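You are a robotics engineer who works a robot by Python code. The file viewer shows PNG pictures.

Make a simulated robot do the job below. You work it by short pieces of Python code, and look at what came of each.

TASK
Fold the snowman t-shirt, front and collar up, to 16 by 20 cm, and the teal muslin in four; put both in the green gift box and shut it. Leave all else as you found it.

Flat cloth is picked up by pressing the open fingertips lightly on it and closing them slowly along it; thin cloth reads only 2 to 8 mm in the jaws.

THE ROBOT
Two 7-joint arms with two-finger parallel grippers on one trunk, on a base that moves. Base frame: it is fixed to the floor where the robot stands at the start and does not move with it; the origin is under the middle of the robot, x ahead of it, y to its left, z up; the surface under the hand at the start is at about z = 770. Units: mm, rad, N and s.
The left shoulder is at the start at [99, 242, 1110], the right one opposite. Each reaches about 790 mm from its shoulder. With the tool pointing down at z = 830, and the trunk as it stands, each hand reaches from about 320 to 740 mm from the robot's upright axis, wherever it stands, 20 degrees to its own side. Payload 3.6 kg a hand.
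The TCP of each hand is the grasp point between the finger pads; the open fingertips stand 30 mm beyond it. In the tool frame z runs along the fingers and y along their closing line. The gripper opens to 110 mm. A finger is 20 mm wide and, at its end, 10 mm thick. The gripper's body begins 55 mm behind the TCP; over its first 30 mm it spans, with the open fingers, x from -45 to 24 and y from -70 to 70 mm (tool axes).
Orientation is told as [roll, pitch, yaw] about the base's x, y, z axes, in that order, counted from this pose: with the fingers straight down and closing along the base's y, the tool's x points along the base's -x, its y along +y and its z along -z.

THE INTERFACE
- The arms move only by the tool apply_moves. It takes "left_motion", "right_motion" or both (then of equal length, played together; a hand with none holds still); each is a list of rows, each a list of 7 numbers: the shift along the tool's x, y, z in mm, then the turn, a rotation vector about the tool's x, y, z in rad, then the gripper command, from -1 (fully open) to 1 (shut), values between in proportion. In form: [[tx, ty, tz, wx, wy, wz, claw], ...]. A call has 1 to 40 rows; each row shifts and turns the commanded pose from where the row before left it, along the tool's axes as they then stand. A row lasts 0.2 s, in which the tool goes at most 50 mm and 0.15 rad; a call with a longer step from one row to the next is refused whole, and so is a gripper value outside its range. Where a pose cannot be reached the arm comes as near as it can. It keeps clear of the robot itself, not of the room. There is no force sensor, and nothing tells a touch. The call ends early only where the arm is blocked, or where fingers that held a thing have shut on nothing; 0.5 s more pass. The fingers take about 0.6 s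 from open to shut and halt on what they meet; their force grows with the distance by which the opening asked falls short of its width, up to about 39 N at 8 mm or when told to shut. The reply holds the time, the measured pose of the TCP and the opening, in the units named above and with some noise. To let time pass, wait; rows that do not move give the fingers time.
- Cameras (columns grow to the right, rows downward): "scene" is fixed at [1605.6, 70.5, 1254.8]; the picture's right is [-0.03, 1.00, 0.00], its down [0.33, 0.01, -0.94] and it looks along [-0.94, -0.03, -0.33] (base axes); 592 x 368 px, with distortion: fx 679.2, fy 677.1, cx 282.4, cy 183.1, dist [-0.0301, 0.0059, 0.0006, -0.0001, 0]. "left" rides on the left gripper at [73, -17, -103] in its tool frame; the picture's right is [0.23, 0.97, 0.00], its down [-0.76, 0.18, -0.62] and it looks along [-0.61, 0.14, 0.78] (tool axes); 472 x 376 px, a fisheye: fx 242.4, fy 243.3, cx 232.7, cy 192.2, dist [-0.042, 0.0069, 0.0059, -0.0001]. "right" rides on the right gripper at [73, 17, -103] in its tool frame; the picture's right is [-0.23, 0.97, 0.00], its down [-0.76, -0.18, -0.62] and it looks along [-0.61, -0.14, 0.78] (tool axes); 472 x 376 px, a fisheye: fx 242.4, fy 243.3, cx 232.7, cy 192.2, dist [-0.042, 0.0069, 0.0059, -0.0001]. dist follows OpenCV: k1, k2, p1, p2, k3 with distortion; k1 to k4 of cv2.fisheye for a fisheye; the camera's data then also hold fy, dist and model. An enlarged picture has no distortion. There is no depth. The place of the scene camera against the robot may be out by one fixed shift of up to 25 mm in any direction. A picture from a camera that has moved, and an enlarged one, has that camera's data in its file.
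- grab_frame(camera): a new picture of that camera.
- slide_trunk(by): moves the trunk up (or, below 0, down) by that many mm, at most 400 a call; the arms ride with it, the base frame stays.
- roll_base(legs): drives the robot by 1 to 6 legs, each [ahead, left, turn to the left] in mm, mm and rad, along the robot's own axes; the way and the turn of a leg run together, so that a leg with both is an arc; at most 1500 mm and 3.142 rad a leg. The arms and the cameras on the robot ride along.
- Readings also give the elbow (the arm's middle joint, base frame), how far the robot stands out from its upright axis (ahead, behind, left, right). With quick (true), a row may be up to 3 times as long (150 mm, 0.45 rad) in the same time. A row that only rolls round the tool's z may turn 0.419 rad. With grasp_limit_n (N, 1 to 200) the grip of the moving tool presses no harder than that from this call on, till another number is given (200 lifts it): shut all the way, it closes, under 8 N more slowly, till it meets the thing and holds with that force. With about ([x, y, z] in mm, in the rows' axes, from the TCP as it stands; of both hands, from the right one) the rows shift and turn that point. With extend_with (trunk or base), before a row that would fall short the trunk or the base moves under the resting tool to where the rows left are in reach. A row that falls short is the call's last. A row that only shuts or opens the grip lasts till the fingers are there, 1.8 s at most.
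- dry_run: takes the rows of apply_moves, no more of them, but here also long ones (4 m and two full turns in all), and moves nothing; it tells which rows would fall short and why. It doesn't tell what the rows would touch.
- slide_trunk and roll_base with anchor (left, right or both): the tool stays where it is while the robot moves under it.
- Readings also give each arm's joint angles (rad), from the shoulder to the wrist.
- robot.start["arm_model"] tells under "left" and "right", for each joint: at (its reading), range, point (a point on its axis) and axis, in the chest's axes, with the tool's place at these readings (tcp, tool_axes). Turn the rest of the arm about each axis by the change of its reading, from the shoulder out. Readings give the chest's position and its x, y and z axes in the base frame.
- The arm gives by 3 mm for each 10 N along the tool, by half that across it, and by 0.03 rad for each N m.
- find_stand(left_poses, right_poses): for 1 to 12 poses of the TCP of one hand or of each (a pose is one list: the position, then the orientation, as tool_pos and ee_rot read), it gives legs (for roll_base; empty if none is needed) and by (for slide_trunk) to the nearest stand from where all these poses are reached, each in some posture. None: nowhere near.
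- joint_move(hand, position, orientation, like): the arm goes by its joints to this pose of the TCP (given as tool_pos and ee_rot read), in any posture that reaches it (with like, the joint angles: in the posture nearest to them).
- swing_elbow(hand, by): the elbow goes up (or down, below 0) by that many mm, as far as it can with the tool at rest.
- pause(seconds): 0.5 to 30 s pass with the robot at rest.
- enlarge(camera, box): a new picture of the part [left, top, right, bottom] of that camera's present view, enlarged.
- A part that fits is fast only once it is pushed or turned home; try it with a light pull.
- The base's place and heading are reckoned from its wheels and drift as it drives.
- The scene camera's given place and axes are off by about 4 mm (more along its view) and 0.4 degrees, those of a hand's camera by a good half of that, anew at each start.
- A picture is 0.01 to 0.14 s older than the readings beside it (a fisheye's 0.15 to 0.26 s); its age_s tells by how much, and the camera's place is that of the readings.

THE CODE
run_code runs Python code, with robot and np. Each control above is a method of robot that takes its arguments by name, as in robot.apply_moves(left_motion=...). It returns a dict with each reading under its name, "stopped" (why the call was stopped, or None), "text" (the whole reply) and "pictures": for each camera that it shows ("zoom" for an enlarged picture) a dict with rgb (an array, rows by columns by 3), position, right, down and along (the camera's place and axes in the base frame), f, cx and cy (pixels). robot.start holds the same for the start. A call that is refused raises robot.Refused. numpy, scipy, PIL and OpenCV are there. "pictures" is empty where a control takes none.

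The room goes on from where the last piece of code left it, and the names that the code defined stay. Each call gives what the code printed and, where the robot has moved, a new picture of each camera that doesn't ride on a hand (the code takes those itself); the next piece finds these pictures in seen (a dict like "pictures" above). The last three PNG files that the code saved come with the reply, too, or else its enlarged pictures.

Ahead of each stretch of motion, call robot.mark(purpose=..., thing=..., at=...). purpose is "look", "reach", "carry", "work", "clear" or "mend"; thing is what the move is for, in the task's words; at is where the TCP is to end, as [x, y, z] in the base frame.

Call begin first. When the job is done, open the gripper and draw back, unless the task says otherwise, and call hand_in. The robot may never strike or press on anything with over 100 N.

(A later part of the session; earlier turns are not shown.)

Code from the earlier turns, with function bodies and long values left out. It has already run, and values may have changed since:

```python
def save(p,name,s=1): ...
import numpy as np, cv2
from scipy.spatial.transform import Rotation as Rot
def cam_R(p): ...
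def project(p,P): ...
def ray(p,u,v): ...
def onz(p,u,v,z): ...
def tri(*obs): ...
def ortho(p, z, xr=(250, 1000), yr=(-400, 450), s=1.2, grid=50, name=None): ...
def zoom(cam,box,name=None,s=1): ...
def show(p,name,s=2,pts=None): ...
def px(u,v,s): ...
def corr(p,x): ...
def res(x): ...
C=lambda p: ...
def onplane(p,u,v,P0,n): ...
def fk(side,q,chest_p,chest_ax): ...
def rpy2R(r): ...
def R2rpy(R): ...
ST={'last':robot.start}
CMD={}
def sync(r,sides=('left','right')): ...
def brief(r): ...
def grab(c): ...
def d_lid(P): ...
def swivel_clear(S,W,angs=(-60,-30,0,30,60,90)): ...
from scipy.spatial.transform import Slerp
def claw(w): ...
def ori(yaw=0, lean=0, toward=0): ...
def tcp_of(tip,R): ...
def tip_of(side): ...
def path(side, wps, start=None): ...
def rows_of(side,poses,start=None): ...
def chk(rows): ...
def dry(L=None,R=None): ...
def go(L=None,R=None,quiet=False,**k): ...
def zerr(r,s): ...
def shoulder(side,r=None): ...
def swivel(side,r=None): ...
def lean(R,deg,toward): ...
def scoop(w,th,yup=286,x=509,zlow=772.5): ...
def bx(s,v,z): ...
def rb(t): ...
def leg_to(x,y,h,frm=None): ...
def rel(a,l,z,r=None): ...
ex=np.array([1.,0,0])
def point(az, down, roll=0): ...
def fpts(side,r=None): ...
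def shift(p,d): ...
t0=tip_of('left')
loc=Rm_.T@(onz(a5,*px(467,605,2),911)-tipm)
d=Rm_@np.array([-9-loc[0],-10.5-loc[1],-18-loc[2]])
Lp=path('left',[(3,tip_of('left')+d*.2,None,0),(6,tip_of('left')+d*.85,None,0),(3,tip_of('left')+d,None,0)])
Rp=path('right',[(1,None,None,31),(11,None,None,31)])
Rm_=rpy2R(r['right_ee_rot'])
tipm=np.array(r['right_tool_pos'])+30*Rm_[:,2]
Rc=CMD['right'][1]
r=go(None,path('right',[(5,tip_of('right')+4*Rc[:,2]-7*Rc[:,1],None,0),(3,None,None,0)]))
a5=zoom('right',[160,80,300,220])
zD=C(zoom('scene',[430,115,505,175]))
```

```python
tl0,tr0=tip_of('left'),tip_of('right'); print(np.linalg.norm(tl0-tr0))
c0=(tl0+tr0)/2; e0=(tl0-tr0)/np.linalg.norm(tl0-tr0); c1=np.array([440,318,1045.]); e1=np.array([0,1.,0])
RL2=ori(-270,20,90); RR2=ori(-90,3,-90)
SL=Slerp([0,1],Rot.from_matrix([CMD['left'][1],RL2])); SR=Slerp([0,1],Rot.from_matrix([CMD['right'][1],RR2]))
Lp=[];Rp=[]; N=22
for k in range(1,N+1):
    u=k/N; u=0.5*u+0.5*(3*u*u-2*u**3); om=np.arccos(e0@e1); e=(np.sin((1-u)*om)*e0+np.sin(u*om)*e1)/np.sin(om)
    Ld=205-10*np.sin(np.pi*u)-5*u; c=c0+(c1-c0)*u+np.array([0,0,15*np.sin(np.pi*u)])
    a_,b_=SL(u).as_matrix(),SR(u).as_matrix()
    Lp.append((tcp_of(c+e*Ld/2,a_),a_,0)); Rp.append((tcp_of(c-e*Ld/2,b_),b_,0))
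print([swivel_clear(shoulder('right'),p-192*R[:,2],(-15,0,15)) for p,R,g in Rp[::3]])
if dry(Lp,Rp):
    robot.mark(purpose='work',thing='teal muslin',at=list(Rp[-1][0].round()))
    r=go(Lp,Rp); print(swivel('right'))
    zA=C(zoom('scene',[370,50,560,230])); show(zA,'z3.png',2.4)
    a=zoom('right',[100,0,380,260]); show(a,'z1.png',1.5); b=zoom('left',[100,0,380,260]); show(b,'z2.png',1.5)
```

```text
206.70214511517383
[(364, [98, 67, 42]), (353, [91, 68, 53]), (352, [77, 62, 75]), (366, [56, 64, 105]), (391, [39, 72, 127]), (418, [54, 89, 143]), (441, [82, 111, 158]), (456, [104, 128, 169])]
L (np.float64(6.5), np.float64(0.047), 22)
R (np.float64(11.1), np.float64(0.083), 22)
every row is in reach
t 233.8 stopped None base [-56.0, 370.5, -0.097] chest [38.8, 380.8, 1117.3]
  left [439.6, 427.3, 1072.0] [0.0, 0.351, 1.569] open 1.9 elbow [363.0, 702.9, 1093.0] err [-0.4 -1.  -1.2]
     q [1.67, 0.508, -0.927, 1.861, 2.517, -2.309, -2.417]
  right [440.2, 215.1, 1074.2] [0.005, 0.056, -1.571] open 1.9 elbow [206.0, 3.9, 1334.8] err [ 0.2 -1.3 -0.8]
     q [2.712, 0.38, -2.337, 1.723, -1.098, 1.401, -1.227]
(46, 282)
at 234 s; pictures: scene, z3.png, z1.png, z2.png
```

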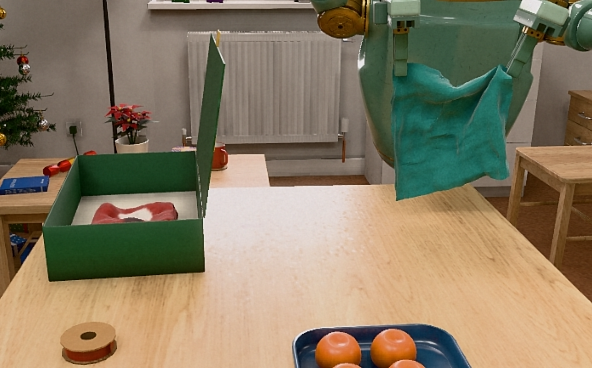

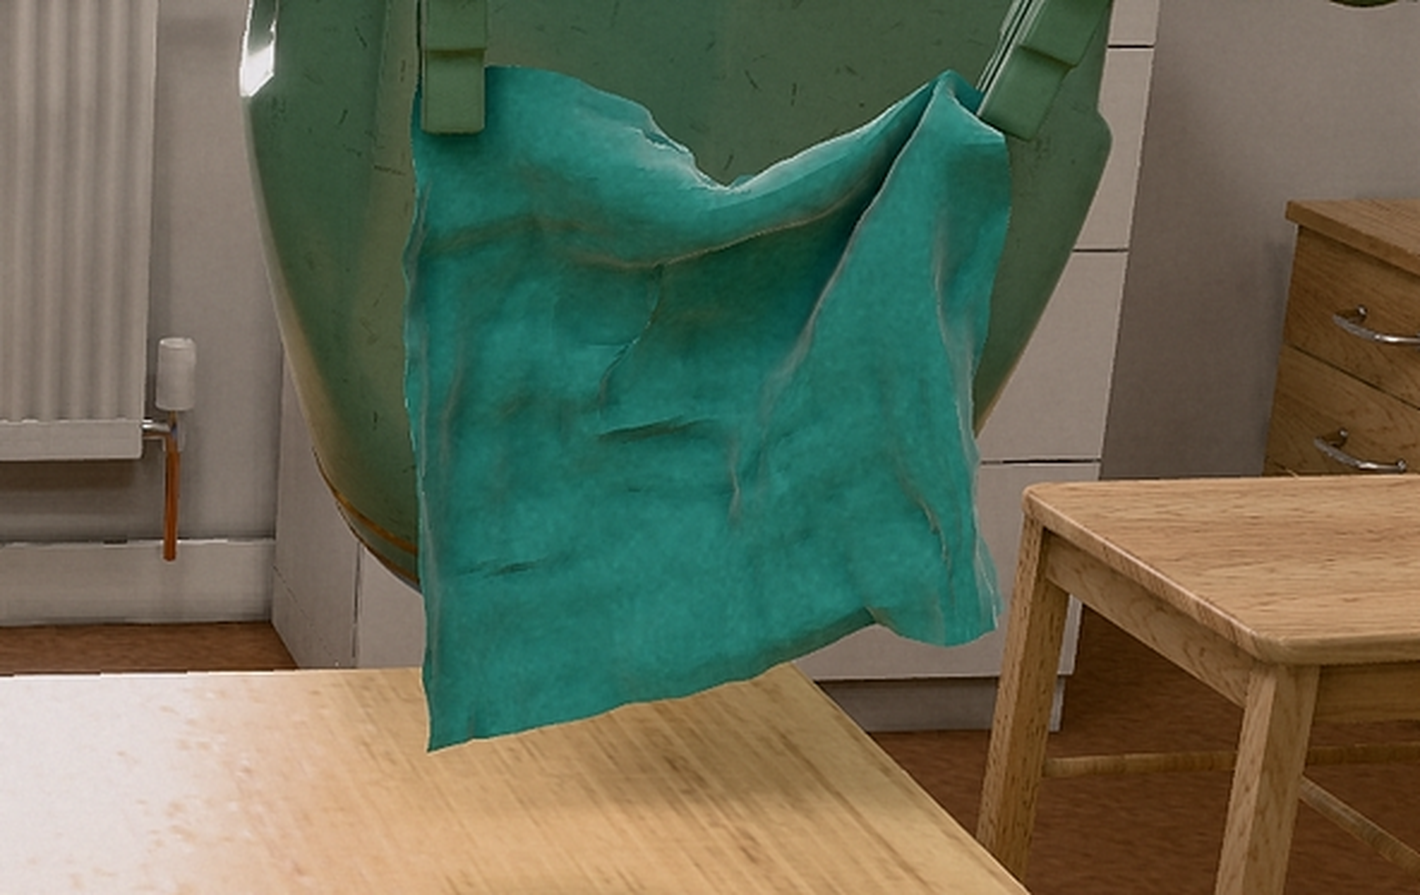

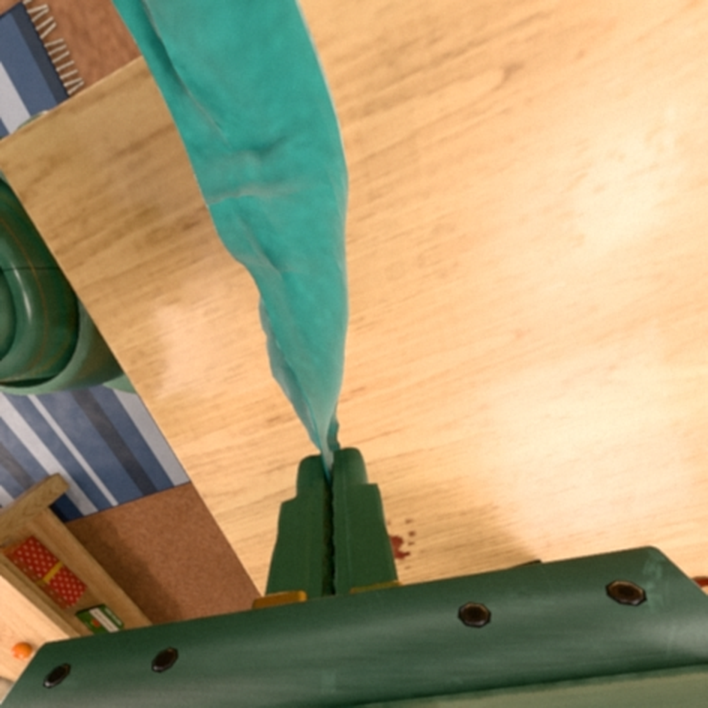

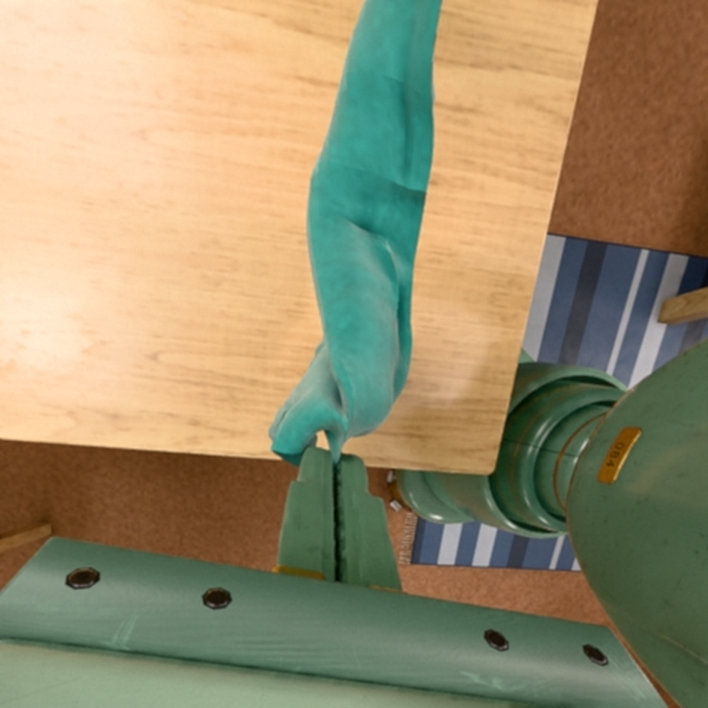

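```python
P0=np.array([440,0,0.])
for n,uv in dict(tr=(420,68),br=(429,750),bl=(997,628),tl=(945,70),lp=(985,118),rt=(452,132)).items(): print(n,onplane(zA,*px(*uv,2.4),P0,ex).round())
Lp=path('left',[(6,(440,424,1022),ori(-270,14,90),0)]); Rp=path('right',[(6,(440,205,1043),ori(-90),0)])
if dry(Lp,Rp):
    r=go(Lp,Rp); print(swivel('right'))
    zA=C(zoom('scene',[370,50,560,230])); show(zA,'z3.png',2.4)
    zB=C(zoom('scene',[475,55,545,125])); show(zB,'z1.png',1.8)
    b=zoom('left',[150,60,320,240]); show(b,'z2.png',1.6)
```

```text
tr [ 440.  210. 1062.]
br [440. 229. 808.]
bl [440. 433. 860.]
tl [ 440.  392. 1064.]
lp [ 440.  407. 1047.]
rt [ 440.  223. 1040.]
L (np.float64(3.7), np.float64(0.017), 6)
R (np.float64(1.9), np.float64(0.009), 6)
every row is in reach
t 235.8 stopped None base [-56.0, 370.4, -0.097] chest [38.1, 381.2, 1118.8]
  left [440.2, 430.3, 1050.3] [0.002, 0.248, 1.576] open 1.9 elbow [363.1, 700.9, 1095.9] err [ 0.2 -1.  -0.8]
     q [1.682, 0.503, -1.012, 1.861, 2.517, -2.349, -2.384]
  right [440.3, 203.8, 1072.4] [0.002, 0.003, -1.569] open 1.9 elbow [217.9, -14.9, 1314.1] err [ 0.3 -1.2 -0.6]
     q [2.615, 0.452, -2.206, 1.723, -1.314, 1.546, -1.187]
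(38, 255)
at 237 s; pictures: scene, z3.png, z1.png, z2.png
```

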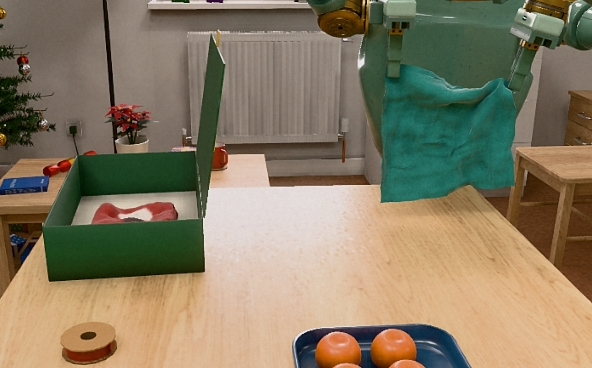

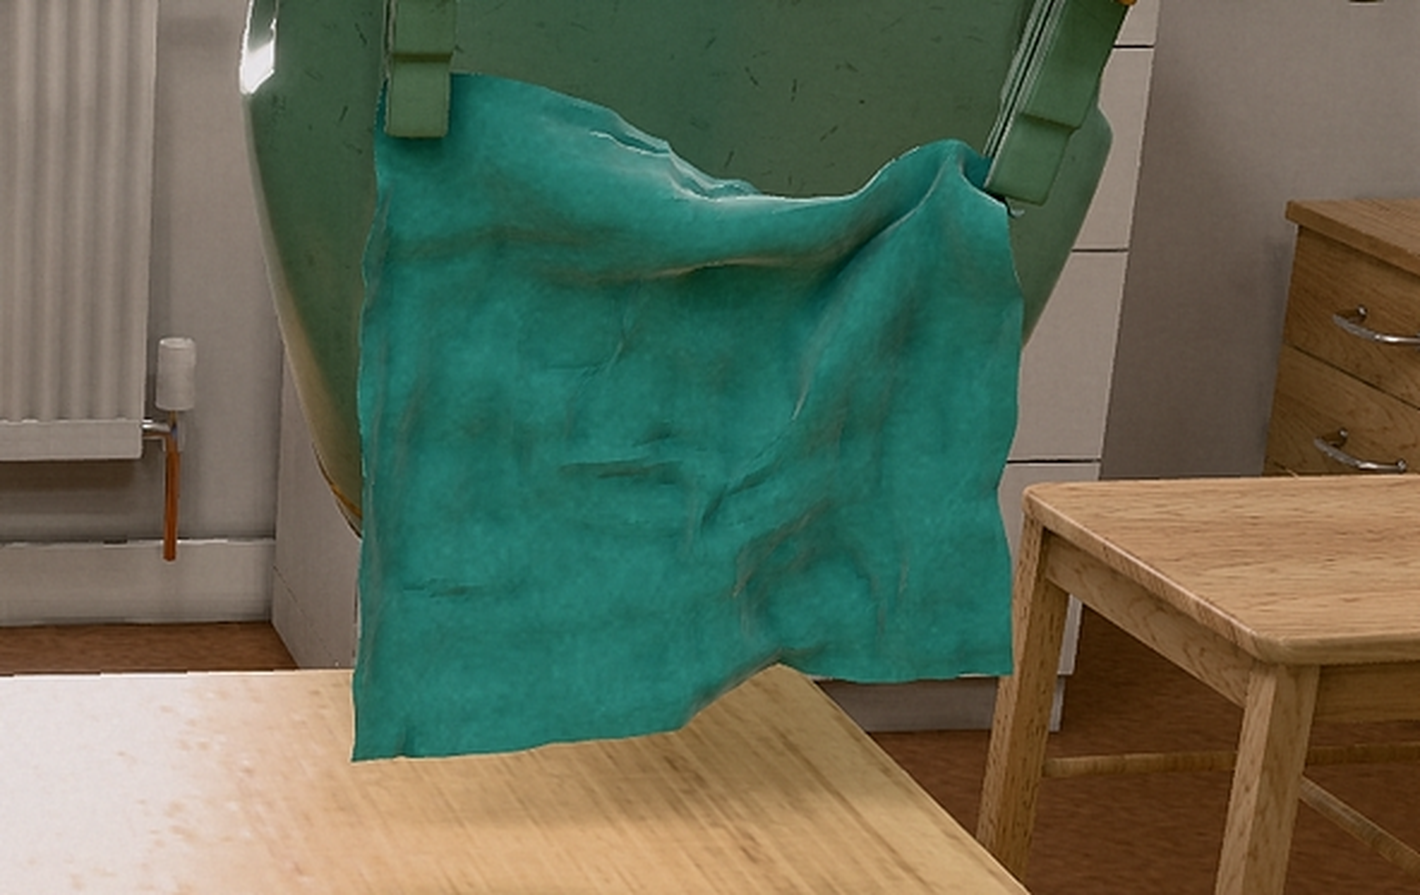

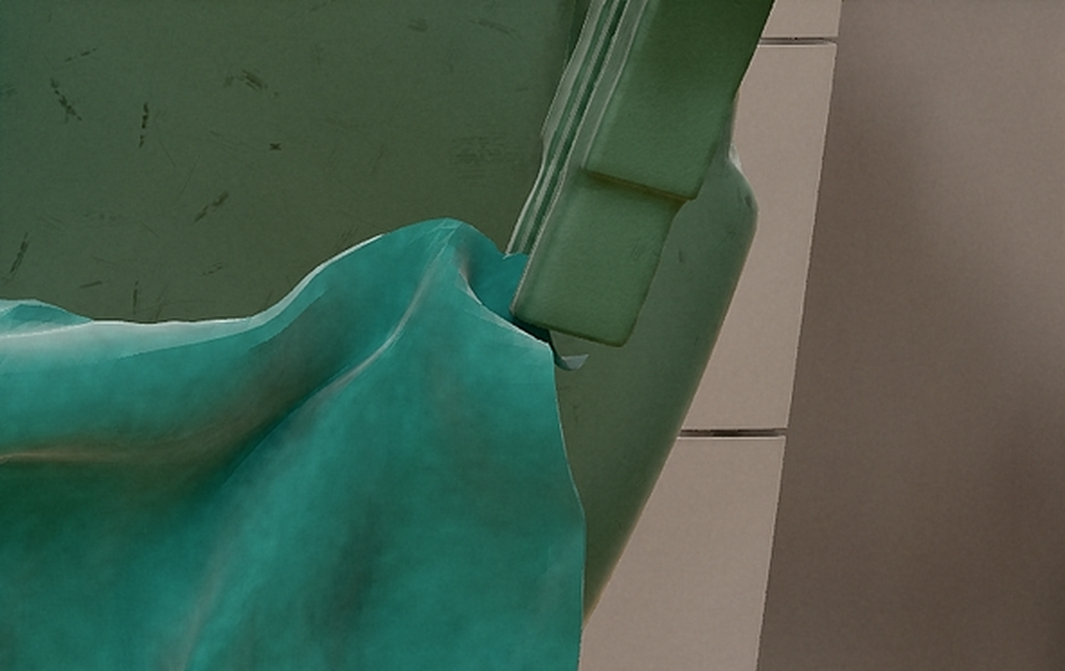

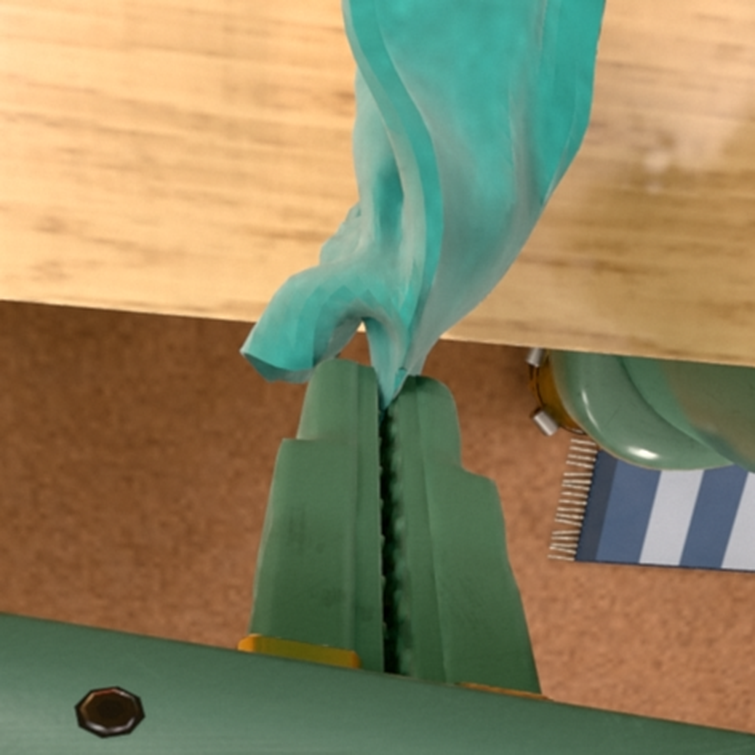

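```python
RL3=ori(-270,6,90); RR3=ori(-90,4,-90)
WP=[(5,440,1018),(3,455,1000),(4,492,972),(8,560,897)]
Rp=path('right',[(n,(x,200,z),RR3,0) for n,x,z in WP]); Lp=path('left',[(n,(x,422,z-44),RL3,0) for n,x,z in WP])
if dry(Lp,Rp):
    robot.mark(purpose='work',thing='teal muslin',at=list(Rp[-1][0].round()))
    r=go(Lp,Rp); print(swivel('right'))
    zA=C(zoom('scene',[370,130,560,260])); show(zA,'z3.png',2.2)
    a=zoom('right',[60,0,340,260]); show(a,'z1.png',1.7); b=zoom('left',[130,0,410,260]); show(b,'z2.png',1.7)
```

```text
L (np.float64(13.4), np.float64(0.028), 20)
R (np.float64(13.4), np.float64(0.014), 20)
every row is in reach
t 242.2 stopped None base [-56.0, 370.4, -0.097] chest [38.9, 381.2, 1117.7]
  left [560.5, 424.2, 882.8] [-0.004, 0.103, 1.576] open 1.9 elbow [354.0, 622.8, 987.0] err [ 0.5 -0.9 -0. ]
     q [1.321, 0.234, -0.869, 1.316, 1.878, -2.384, -2.908]
  right [560.8, 197.0, 926.6] [-0.001, 0.068, -1.57] open 1.9 elbow [306.0, 26.9, 1199.9] err [ 0.8 -0.9 -0.3]
     q [2.147, 0.279, -2.224, 1.199, -1.346, 1.379, -1.379]
(34, 177)
at 242 s; pictures: scene, z3.png, z1.png, z2.png
```

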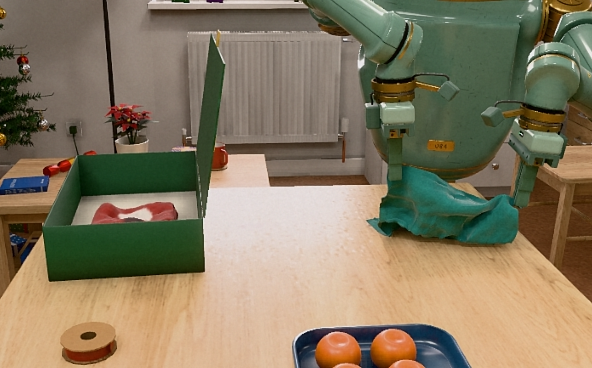

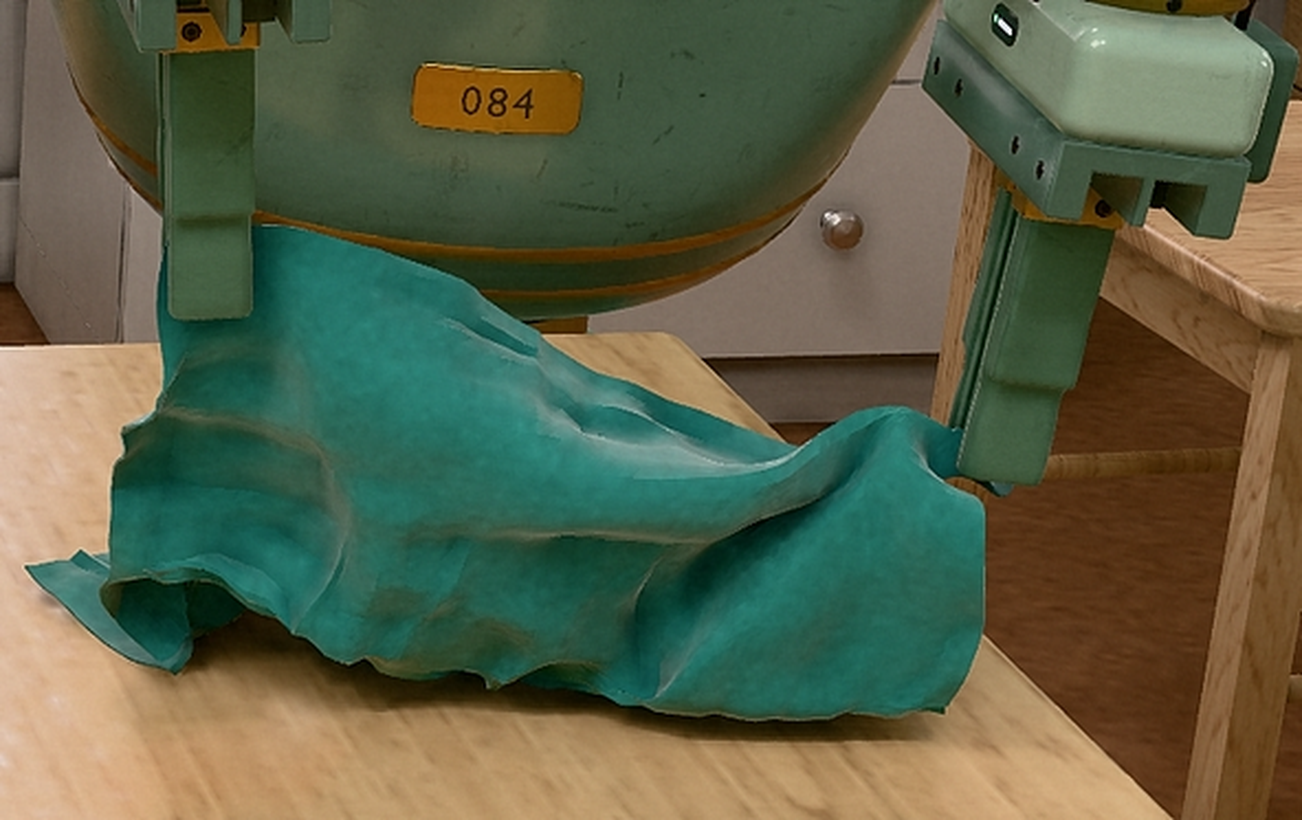

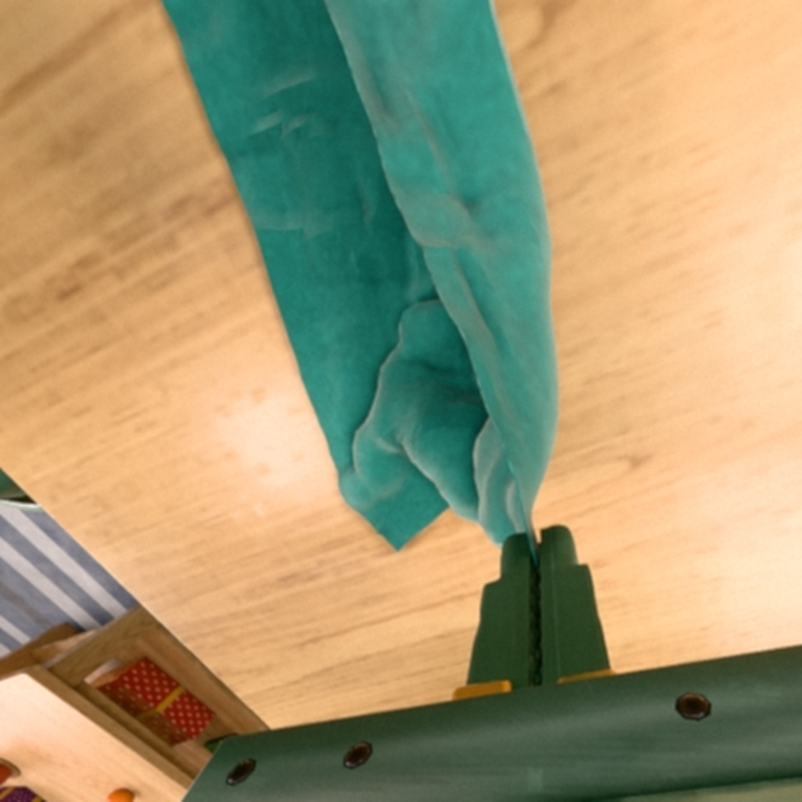

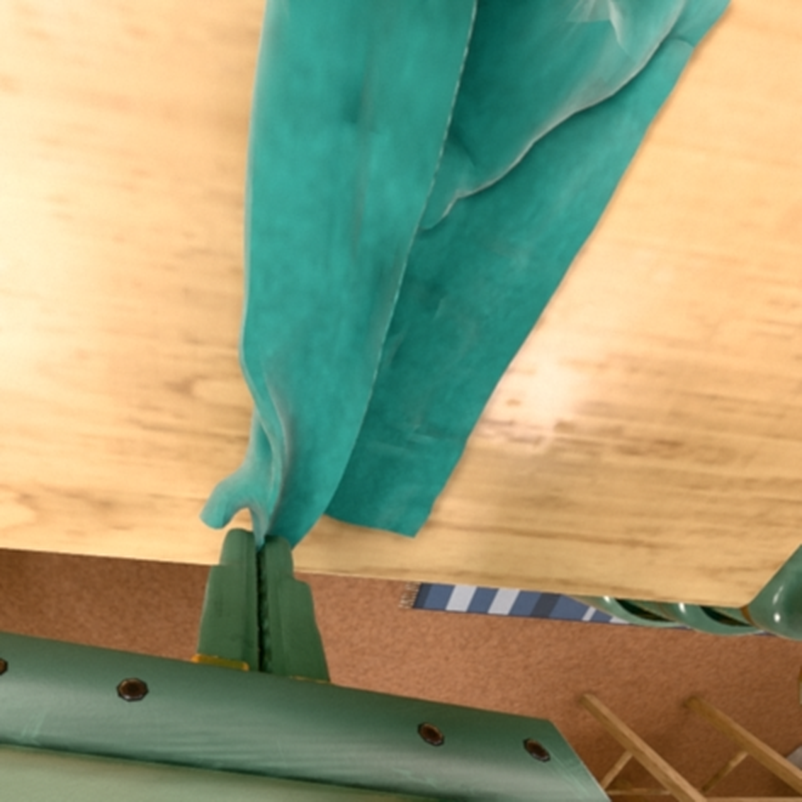

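```python
ortho(a,773,(400,640),(120,460),2.8,grid=20,name='o1.png')
WP=[(7,520,985),(7,430,1050),(5,350,1055)]
Rp=path('right',[(n,(x,196,z),RR3,0) for n,x,z in WP]+[(3,None,None,0)]); Lp=path('left',[(n,(x,422,z-40),RL3,0) for n,x,z in WP]+[(3,None,None,0)])
if dry(Lp,Rp):
    robot.mark(purpose='mend',thing='teal muslin',at=list(Rp[-1][0].round()))
    r=go(Lp,Rp); print(swivel('right'))
    zA=C(zoom('scene',[355,35,545,215])); show(zA,'z3.png',2.4)
    a=zoom('right',[100,0,380,260]); show(a,'z1.png',1.7)
```

```text
L (np.float64(21.0), np.float64(0.0), 22)
R (np.float64(21.0), np.float64(0.0), 22)
every row is in reach
t 247.5 stopped None base [-56.0, 370.5, -0.097] chest [38.7, 381.0, 1117.9]
  left [350.5, 423.6, 1044.4] [-0.002, 0.104, 1.574] open 1.9 elbow [365.9, 693.1, 1135.9] err [ 0.5 -1.5 -0.4]
     q [1.841, 0.482, -1.178, 2.122, 2.634, -2.286, -2.096]
  right [350.6, 192.9, 1084.2] [-0.002, 0.073, -1.569] open 1.9 elbow [172.9, -82.0, 1295.0] err [ 0.6 -1.  -0.7]
     q [2.665, 0.717, -2.04, 2.077, -1.384, 1.604, -0.998]
(27, 232)
at 248 s; pictures: scene, o1.png, z3.png, z1.png
```

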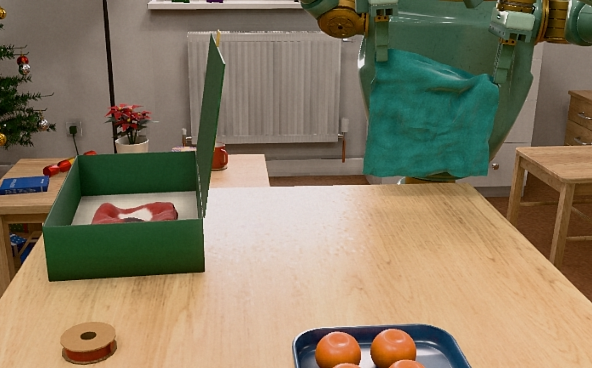

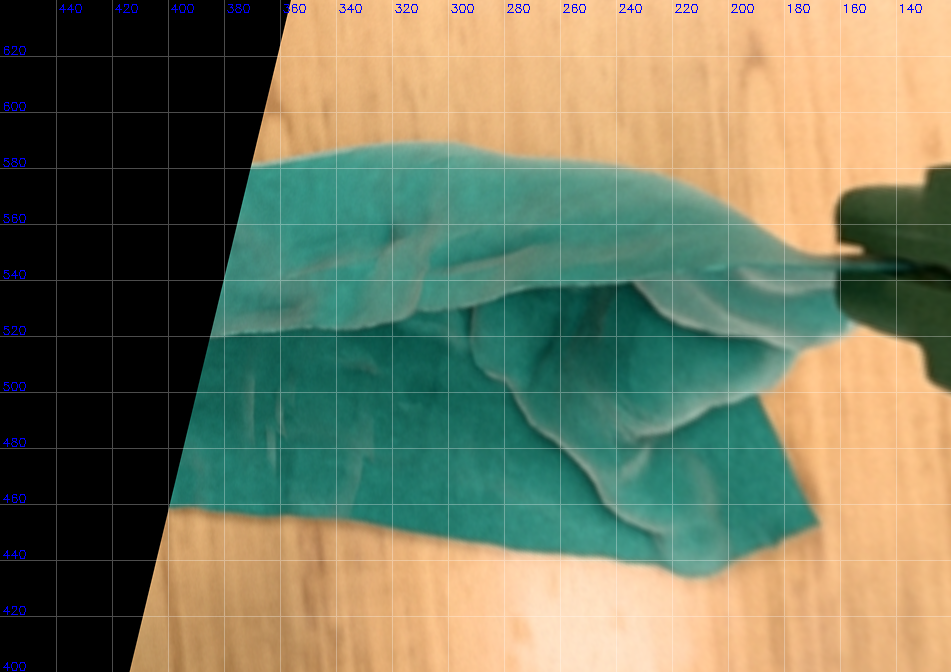

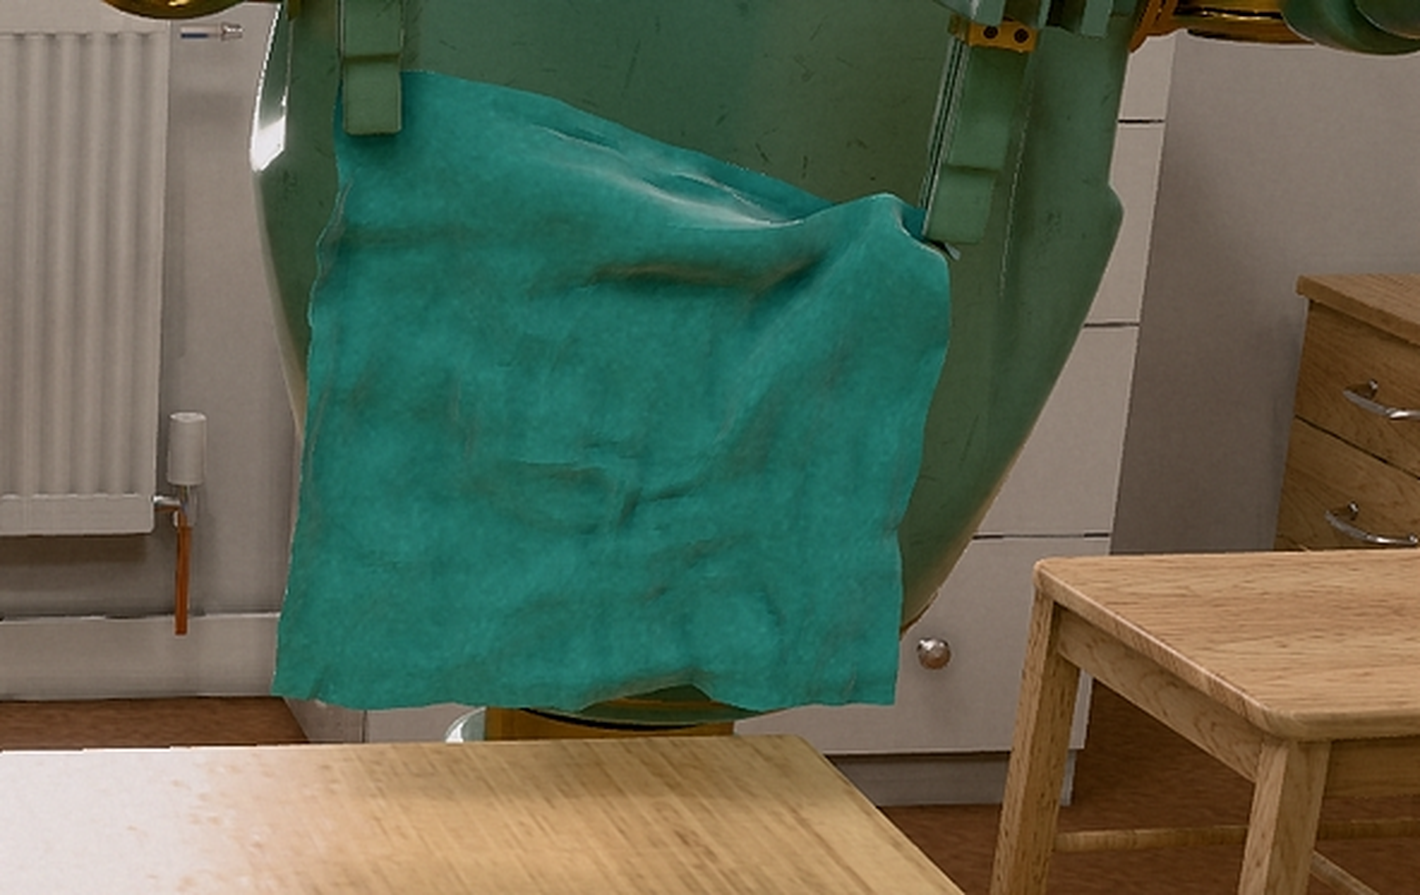

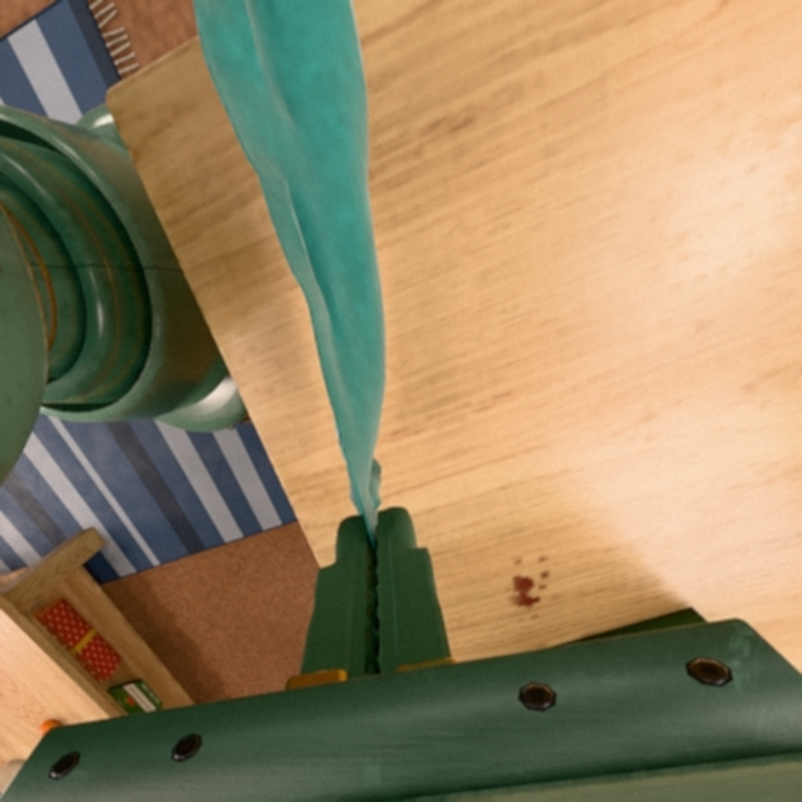

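```python
print(CMD)
ps=grab('scene'); pl=grab('left'); pr=grab('right')
show(ps,'s.png',2); show(pl,'l.png',2); show(pr,'r.png',2)
```

```text
{'left': (array([ 350.        ,  425.1358539 , 1044.83565686]), array([[ 1.11455983e-16, -1.00000000e+00,  0.00000000e+00],
       [-9.94521895e-01, -1.10588622e-16, -1.04528463e-01],
       [ 1.04528463e-01,  1.38777878e-17, -9.94521895e-01]]), np.float64(0.0)), 'right': (array([ 350.        ,  193.90730579, 1084.92692151]), array([[-1.66641874e-16,  1.00000000e+00,  0.00000000e+00],
       [ 9.97564050e-01,  1.66425033e-16,  6.97564737e-02],
       [ 6.97564737e-02,  1.38777878e-17, -9.97564050e-01]]), np.float64(0.0))}
at 248 s; pictures: s.png, l.png, r.png
```

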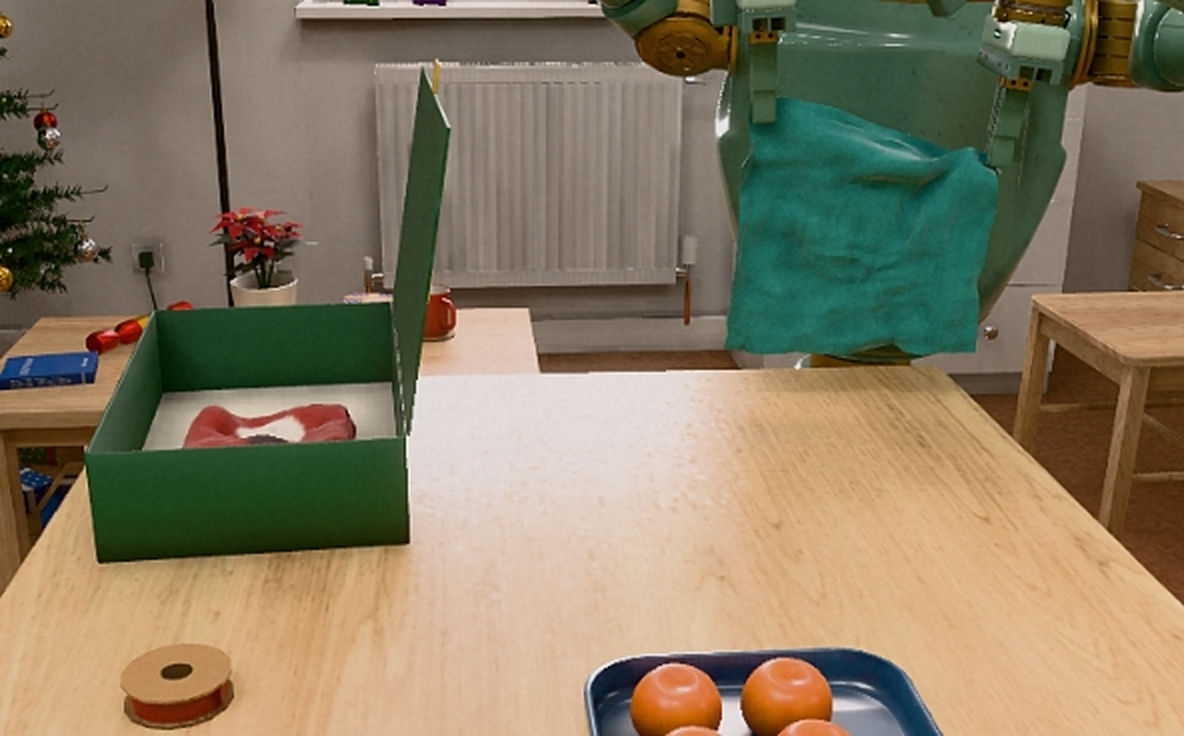

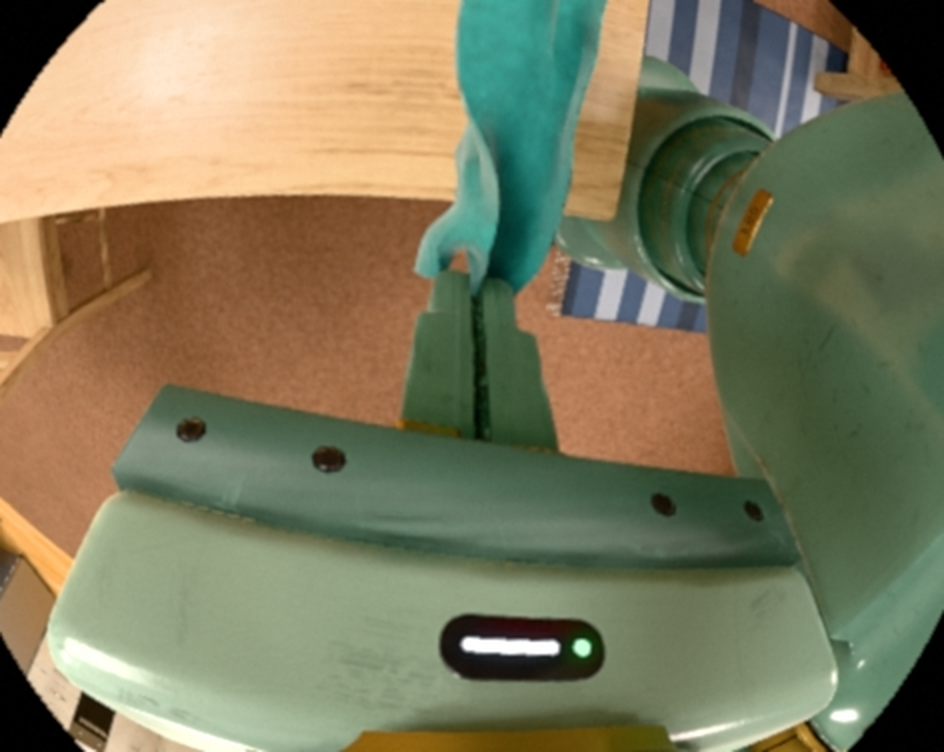

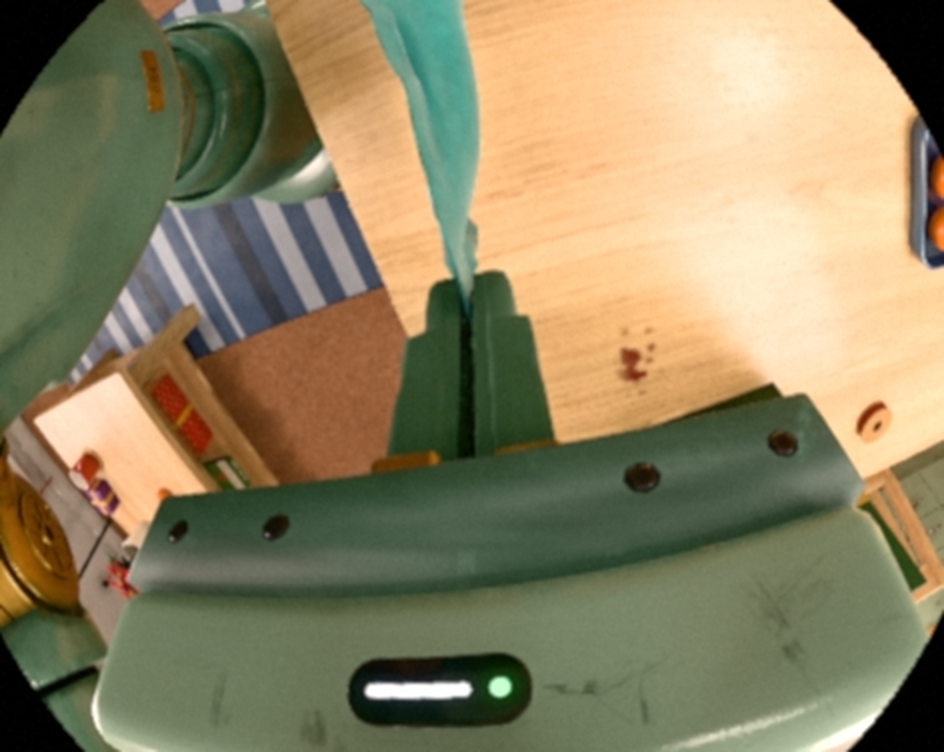

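```python
z1=zoom('scene',[350,35,530,190]); show(z1,'z1.png',2)
z2=zoom('left',[190,40,310,160]); show(z2,'z2.png',2)
z3=zoom('right',[170,0,290,160]); show(z3,'z3.png',2)
print(z1['rgb'].shape,z2['rgb'].shape)
brief(ST['last'])
```

```text
(373, 592, 3) (472, 472, 3)
t 247.5 stopped None base [-56.0, 370.5, -0.097] chest [38.7, 381.0, 1117.9]
  left [350.5, 423.6, 1044.4] [-0.002, 0.104, 1.574] open 1.9 elbow [365.9, 693.1, 1135.9] err [ 0.5 -1.5 -0.4]
     q [1.841, 0.482, -1.178, 2.122, 2.634, -2.286, -2.096]
  right [350.6, 192.9, 1084.2] [-0.002, 0.073, -1.569] open 1.9 elbow [172.9, -82.0, 1295.0] err [ 0.6 -1.  -0.7]
     q [2.665, 0.717, -2.04, 2.077, -1.384, 1.604, -0.998]
at 248 s; pictures: z1.png, z2.png, z3.png
```

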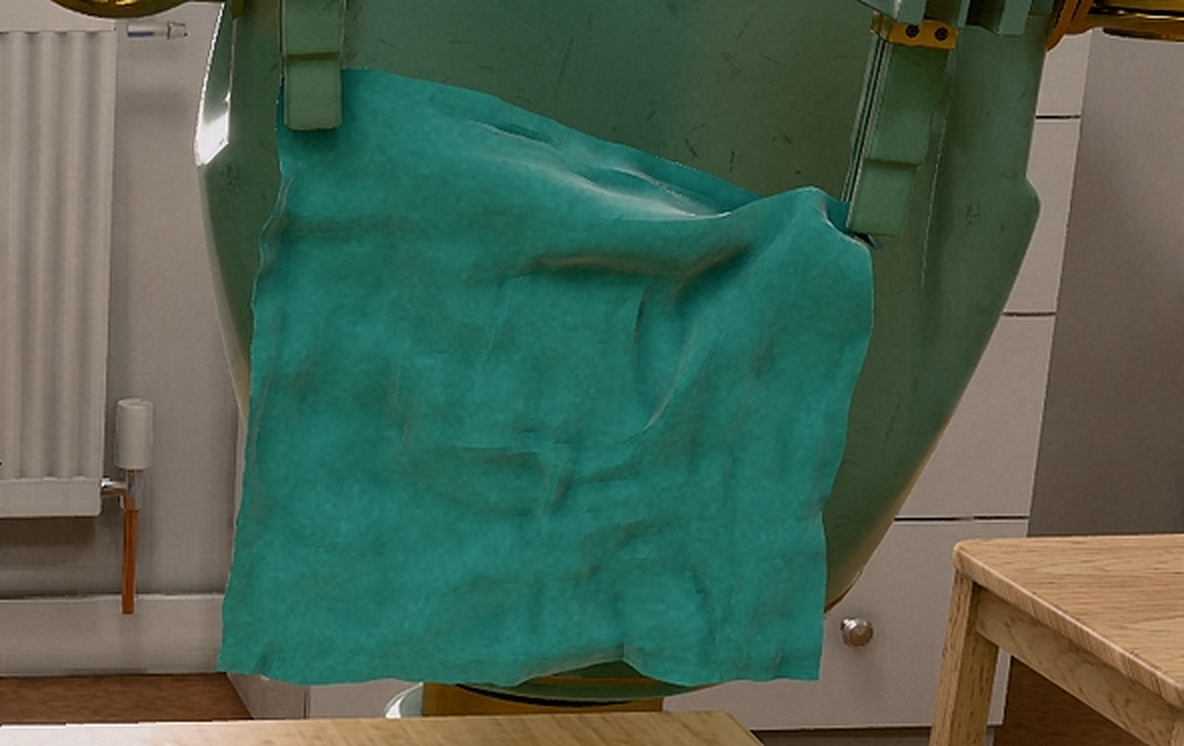

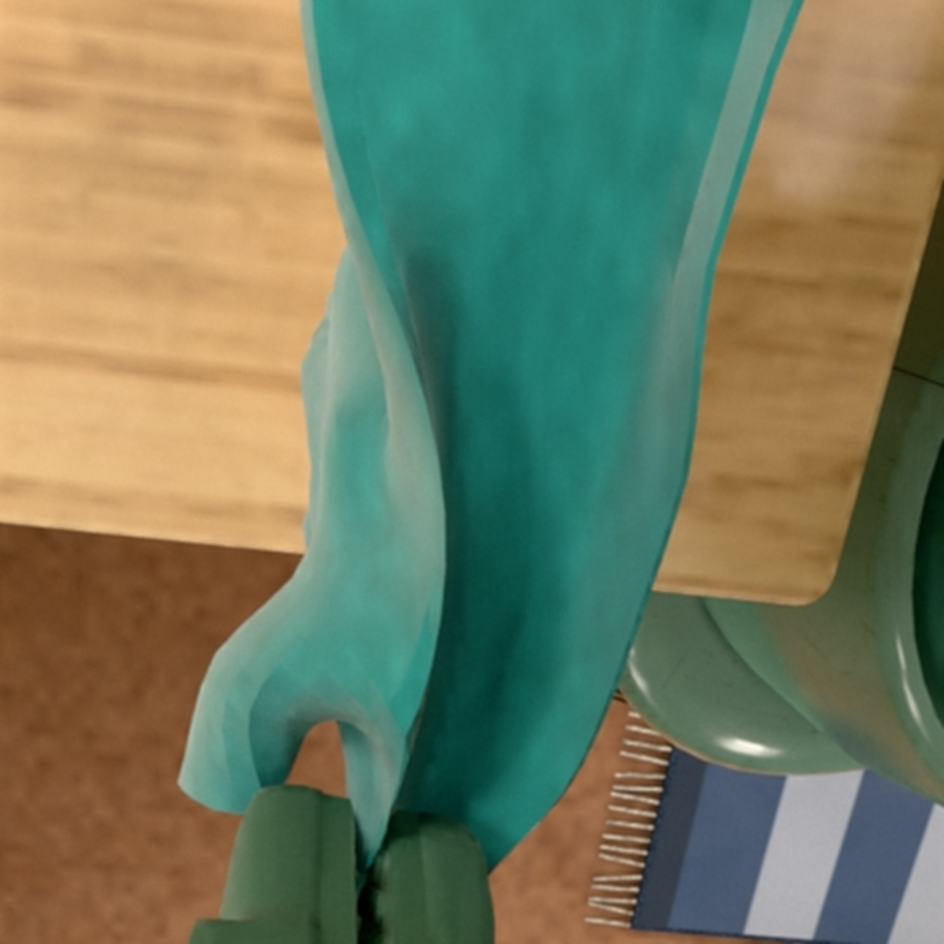

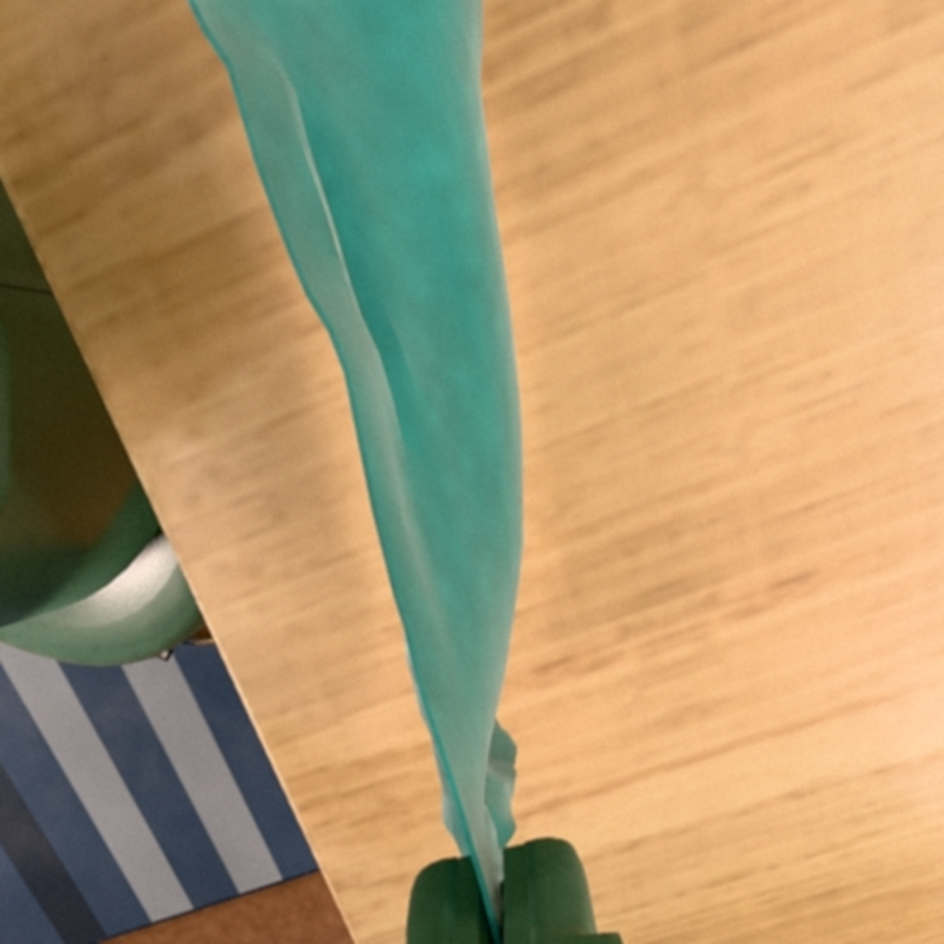

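```python
W=[(3,(346,1016)),(3,(372,1000)),(3,(415,988)),(3,(462,966)),(3,(508,934)),(4,(550,897))]
ysh=[0,-2,-4,-6,-8,-10]
Rw=path('right',[(n,(x,196+d,z),RR3,0) for (n,(x,z)),d in zip(W,ysh)])
Lw=path('left',[(n,(x,422+d,z-40),RL3,0) for (n,(x,z)),d in zip(W,ysh)])
dry(Lw,Rw)
print(swivel('right'))
```

```text
L (np.float64(19.5), np.float64(0.0), 19)
R (np.float64(19.5), np.float64(0.0), 19)
every row is in reach
(27, 232)
at 248 s; pictures: scene
```

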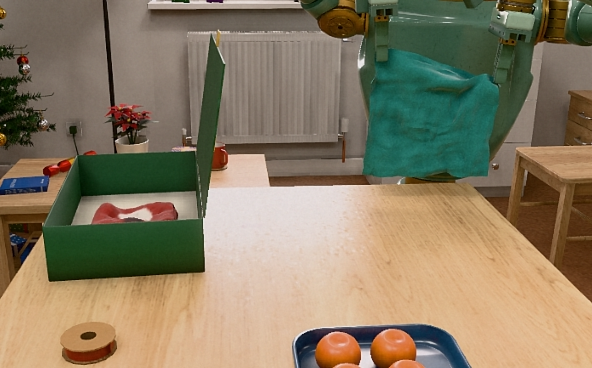

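```python
S=shoulder('right',ST['last']); print(S)
for k in (5,10,14,18):
    p,R,g=Rw[k]; print(p.round(), swivel_clear(S,p-192*R[:,2],(-30,-15,0,15,30)))
# final poses of the first fold
for tip,R in [((470,186,860),lean(RR3,30,180)),((420,186,782),lean(RR3,55,180))]:
    p=tcp_of(tip,R); print(p.round(), swivel_clear(S,p-192*R[:,2],(-30,-15,0,15,30)))
```

```text
[  19.0974134   120.04964863 1111.9       ]
[ 372.  192. 1030.] (374, [71, 49, 86, 145, 205])
[ 446.  189. 1004.] (438, [88, 64, 82, 128, 181])
[508. 186. 964.] (493, [111, 89, 92, 121, 163])
[550. 184. 927.] (533, [135, 116, 113, 128, 157])
[455. 184. 886.] (349, [95, 63, 42, 59, 115])
[395. 184. 799.] (303, [183, 130, 83, 51, 60])
at 248 s; pictures: none, as the robot has not moved
```

```python
r=ST['last']; print({k:v for k,v in r.items() if 'stands' in k or 'out' in k})
pc=C(ps)
for uv in [(518,150),(570,180),(510,222)]:
    print(uv,[onz(pc,uv,z).round() for z in (0,450,600,750)])
for db in [(0,0),(0,60),(0,90),(-40,60),(-50,0)]:
    S2=S+np.array([db[0],db[1],0])
    print(db)
    for tip,R in [((550,186,897),RR3),((470,186,860),lean(RR3,25,180)),((420,186,782),lean(RR3,45,180)),((420,186,782),lean(RR3,30,180))]:
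        p=tcp_of(tip,R); print('  ',p.round(), swivel_clear(S2,p-192*R[:,2],(-30,-15,0,15,30)))
show(grab('scene'),'s.png',2)
```

```text
{"left joints allow a turn about the tool's z of": [1.047, -6.283], "right joints allow a turn about the tool's z of": [4.189, -1.92], 'stands out': [480.0, 310.0, 450.0, 470.0]}
Traceback (most recent call last):
  File "code87", line 4, in <module>
    print(uv,[onz(pc,uv,z).round() for z in (0,450,600,750)])
              ~~~^^^^^^^^^
TypeError: onz() missing 1 required positional argument: 'z'
at 248 s; pictures: none, as the robot has not moved
```

```python
for uv in [(518,150),(570,180),(510,222)]:
    print(uv,[onz(pc,*uv,z).round() for z in (0,450,600,750)])
for db in [(0,0),(0,60),(0,90),(-40,60),(-50,0)]:
    S2=S+np.array([db[0],db[1],0])
    print(db)
    for tip,R in [((550,186,897),RR3),((470,186,860),lean(RR3,25,180)),((420,186,782),lean(RR3,45,180)),((420,186,782),lean(RR3,30,180))]:
        p=tcp_of(tip,R); print('  ',p.round(), swivel_clear(S2,p-192*R[:,2],(-30,-15,0,15,30)))
```

```text
(518, 150) [array([-2664.,  1443.,     0.]), array([-1128.,   947.,   450.]), array([-616.,  782.,  600.]), array([-104.,  617.,  750.])]
(570, 180) [array([-2074.,  1568.,     0.]), array([-750., 1028.,  450.]), array([-309.,  848.,  600.]), array([133., 668., 750.])]
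(510, 222) [array([-1428.,  1049.,     0.]), array([-336.,  695.,  450.]), array([ 29., 577., 600.]), array([393., 459., 750.])]
(0, 0)
   [550. 184. 927.] (533, [135, 116, 113, 128, 157])
   [457. 184. 887.] (364, [92, 60, 40, 62, 119])
   [399. 184. 803.] (303, [163, 115, 73, 44, 60])
   [405. 184. 808.] (325, [134, 93, 60, 39, 74])
(0, 60)
   [550. 184. 927.] (531, [163, 144, 140, 154, 182])
   [457. 184. 887.] (361, [134, 105, 86, 96, 141])
   [399. 184. 803.] (299, [229, 182, 138, 99, 84])
   [405. 184. 808.] (321, [190, 150, 115, 87, 98])
(0, 90)
   [550. 184. 927.] (532, [179, 161, 157, 170, 196])
   [457. 184. 887.] (363, [158, 130, 111, 118, 157])
   [399. 184. 803.] (302, [254, 217, 173, 133, 109])
   [405. 184. 808.] (323, [219, 180, 145, 116, 118])
(-40, 60)
   [550. 184. 927.] (571, [202, 191, 189, 197, 212])
   [457. 184. 887.] (400, [155, 129, 112, 119, 156])
   [399. 184. 803.] (333, [238, 199, 159, 126, 112])
   [405. 184. 808.] (358, [205, 169, 138, 115, 122])
(-50, 0)
   [550. 184. 927.] (583, [190, 182, 181, 187, 199])
   [457. 184. 887.] (413, [123, 95, 79, 90, 133])
   [399. 184. 803.] (345, [190, 148, 112, 84, 84])
   [405. 184. 808.] (370, [162, 126, 97, 78, 96])
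at 248 s; pictures: none, as the robot has not moved
```

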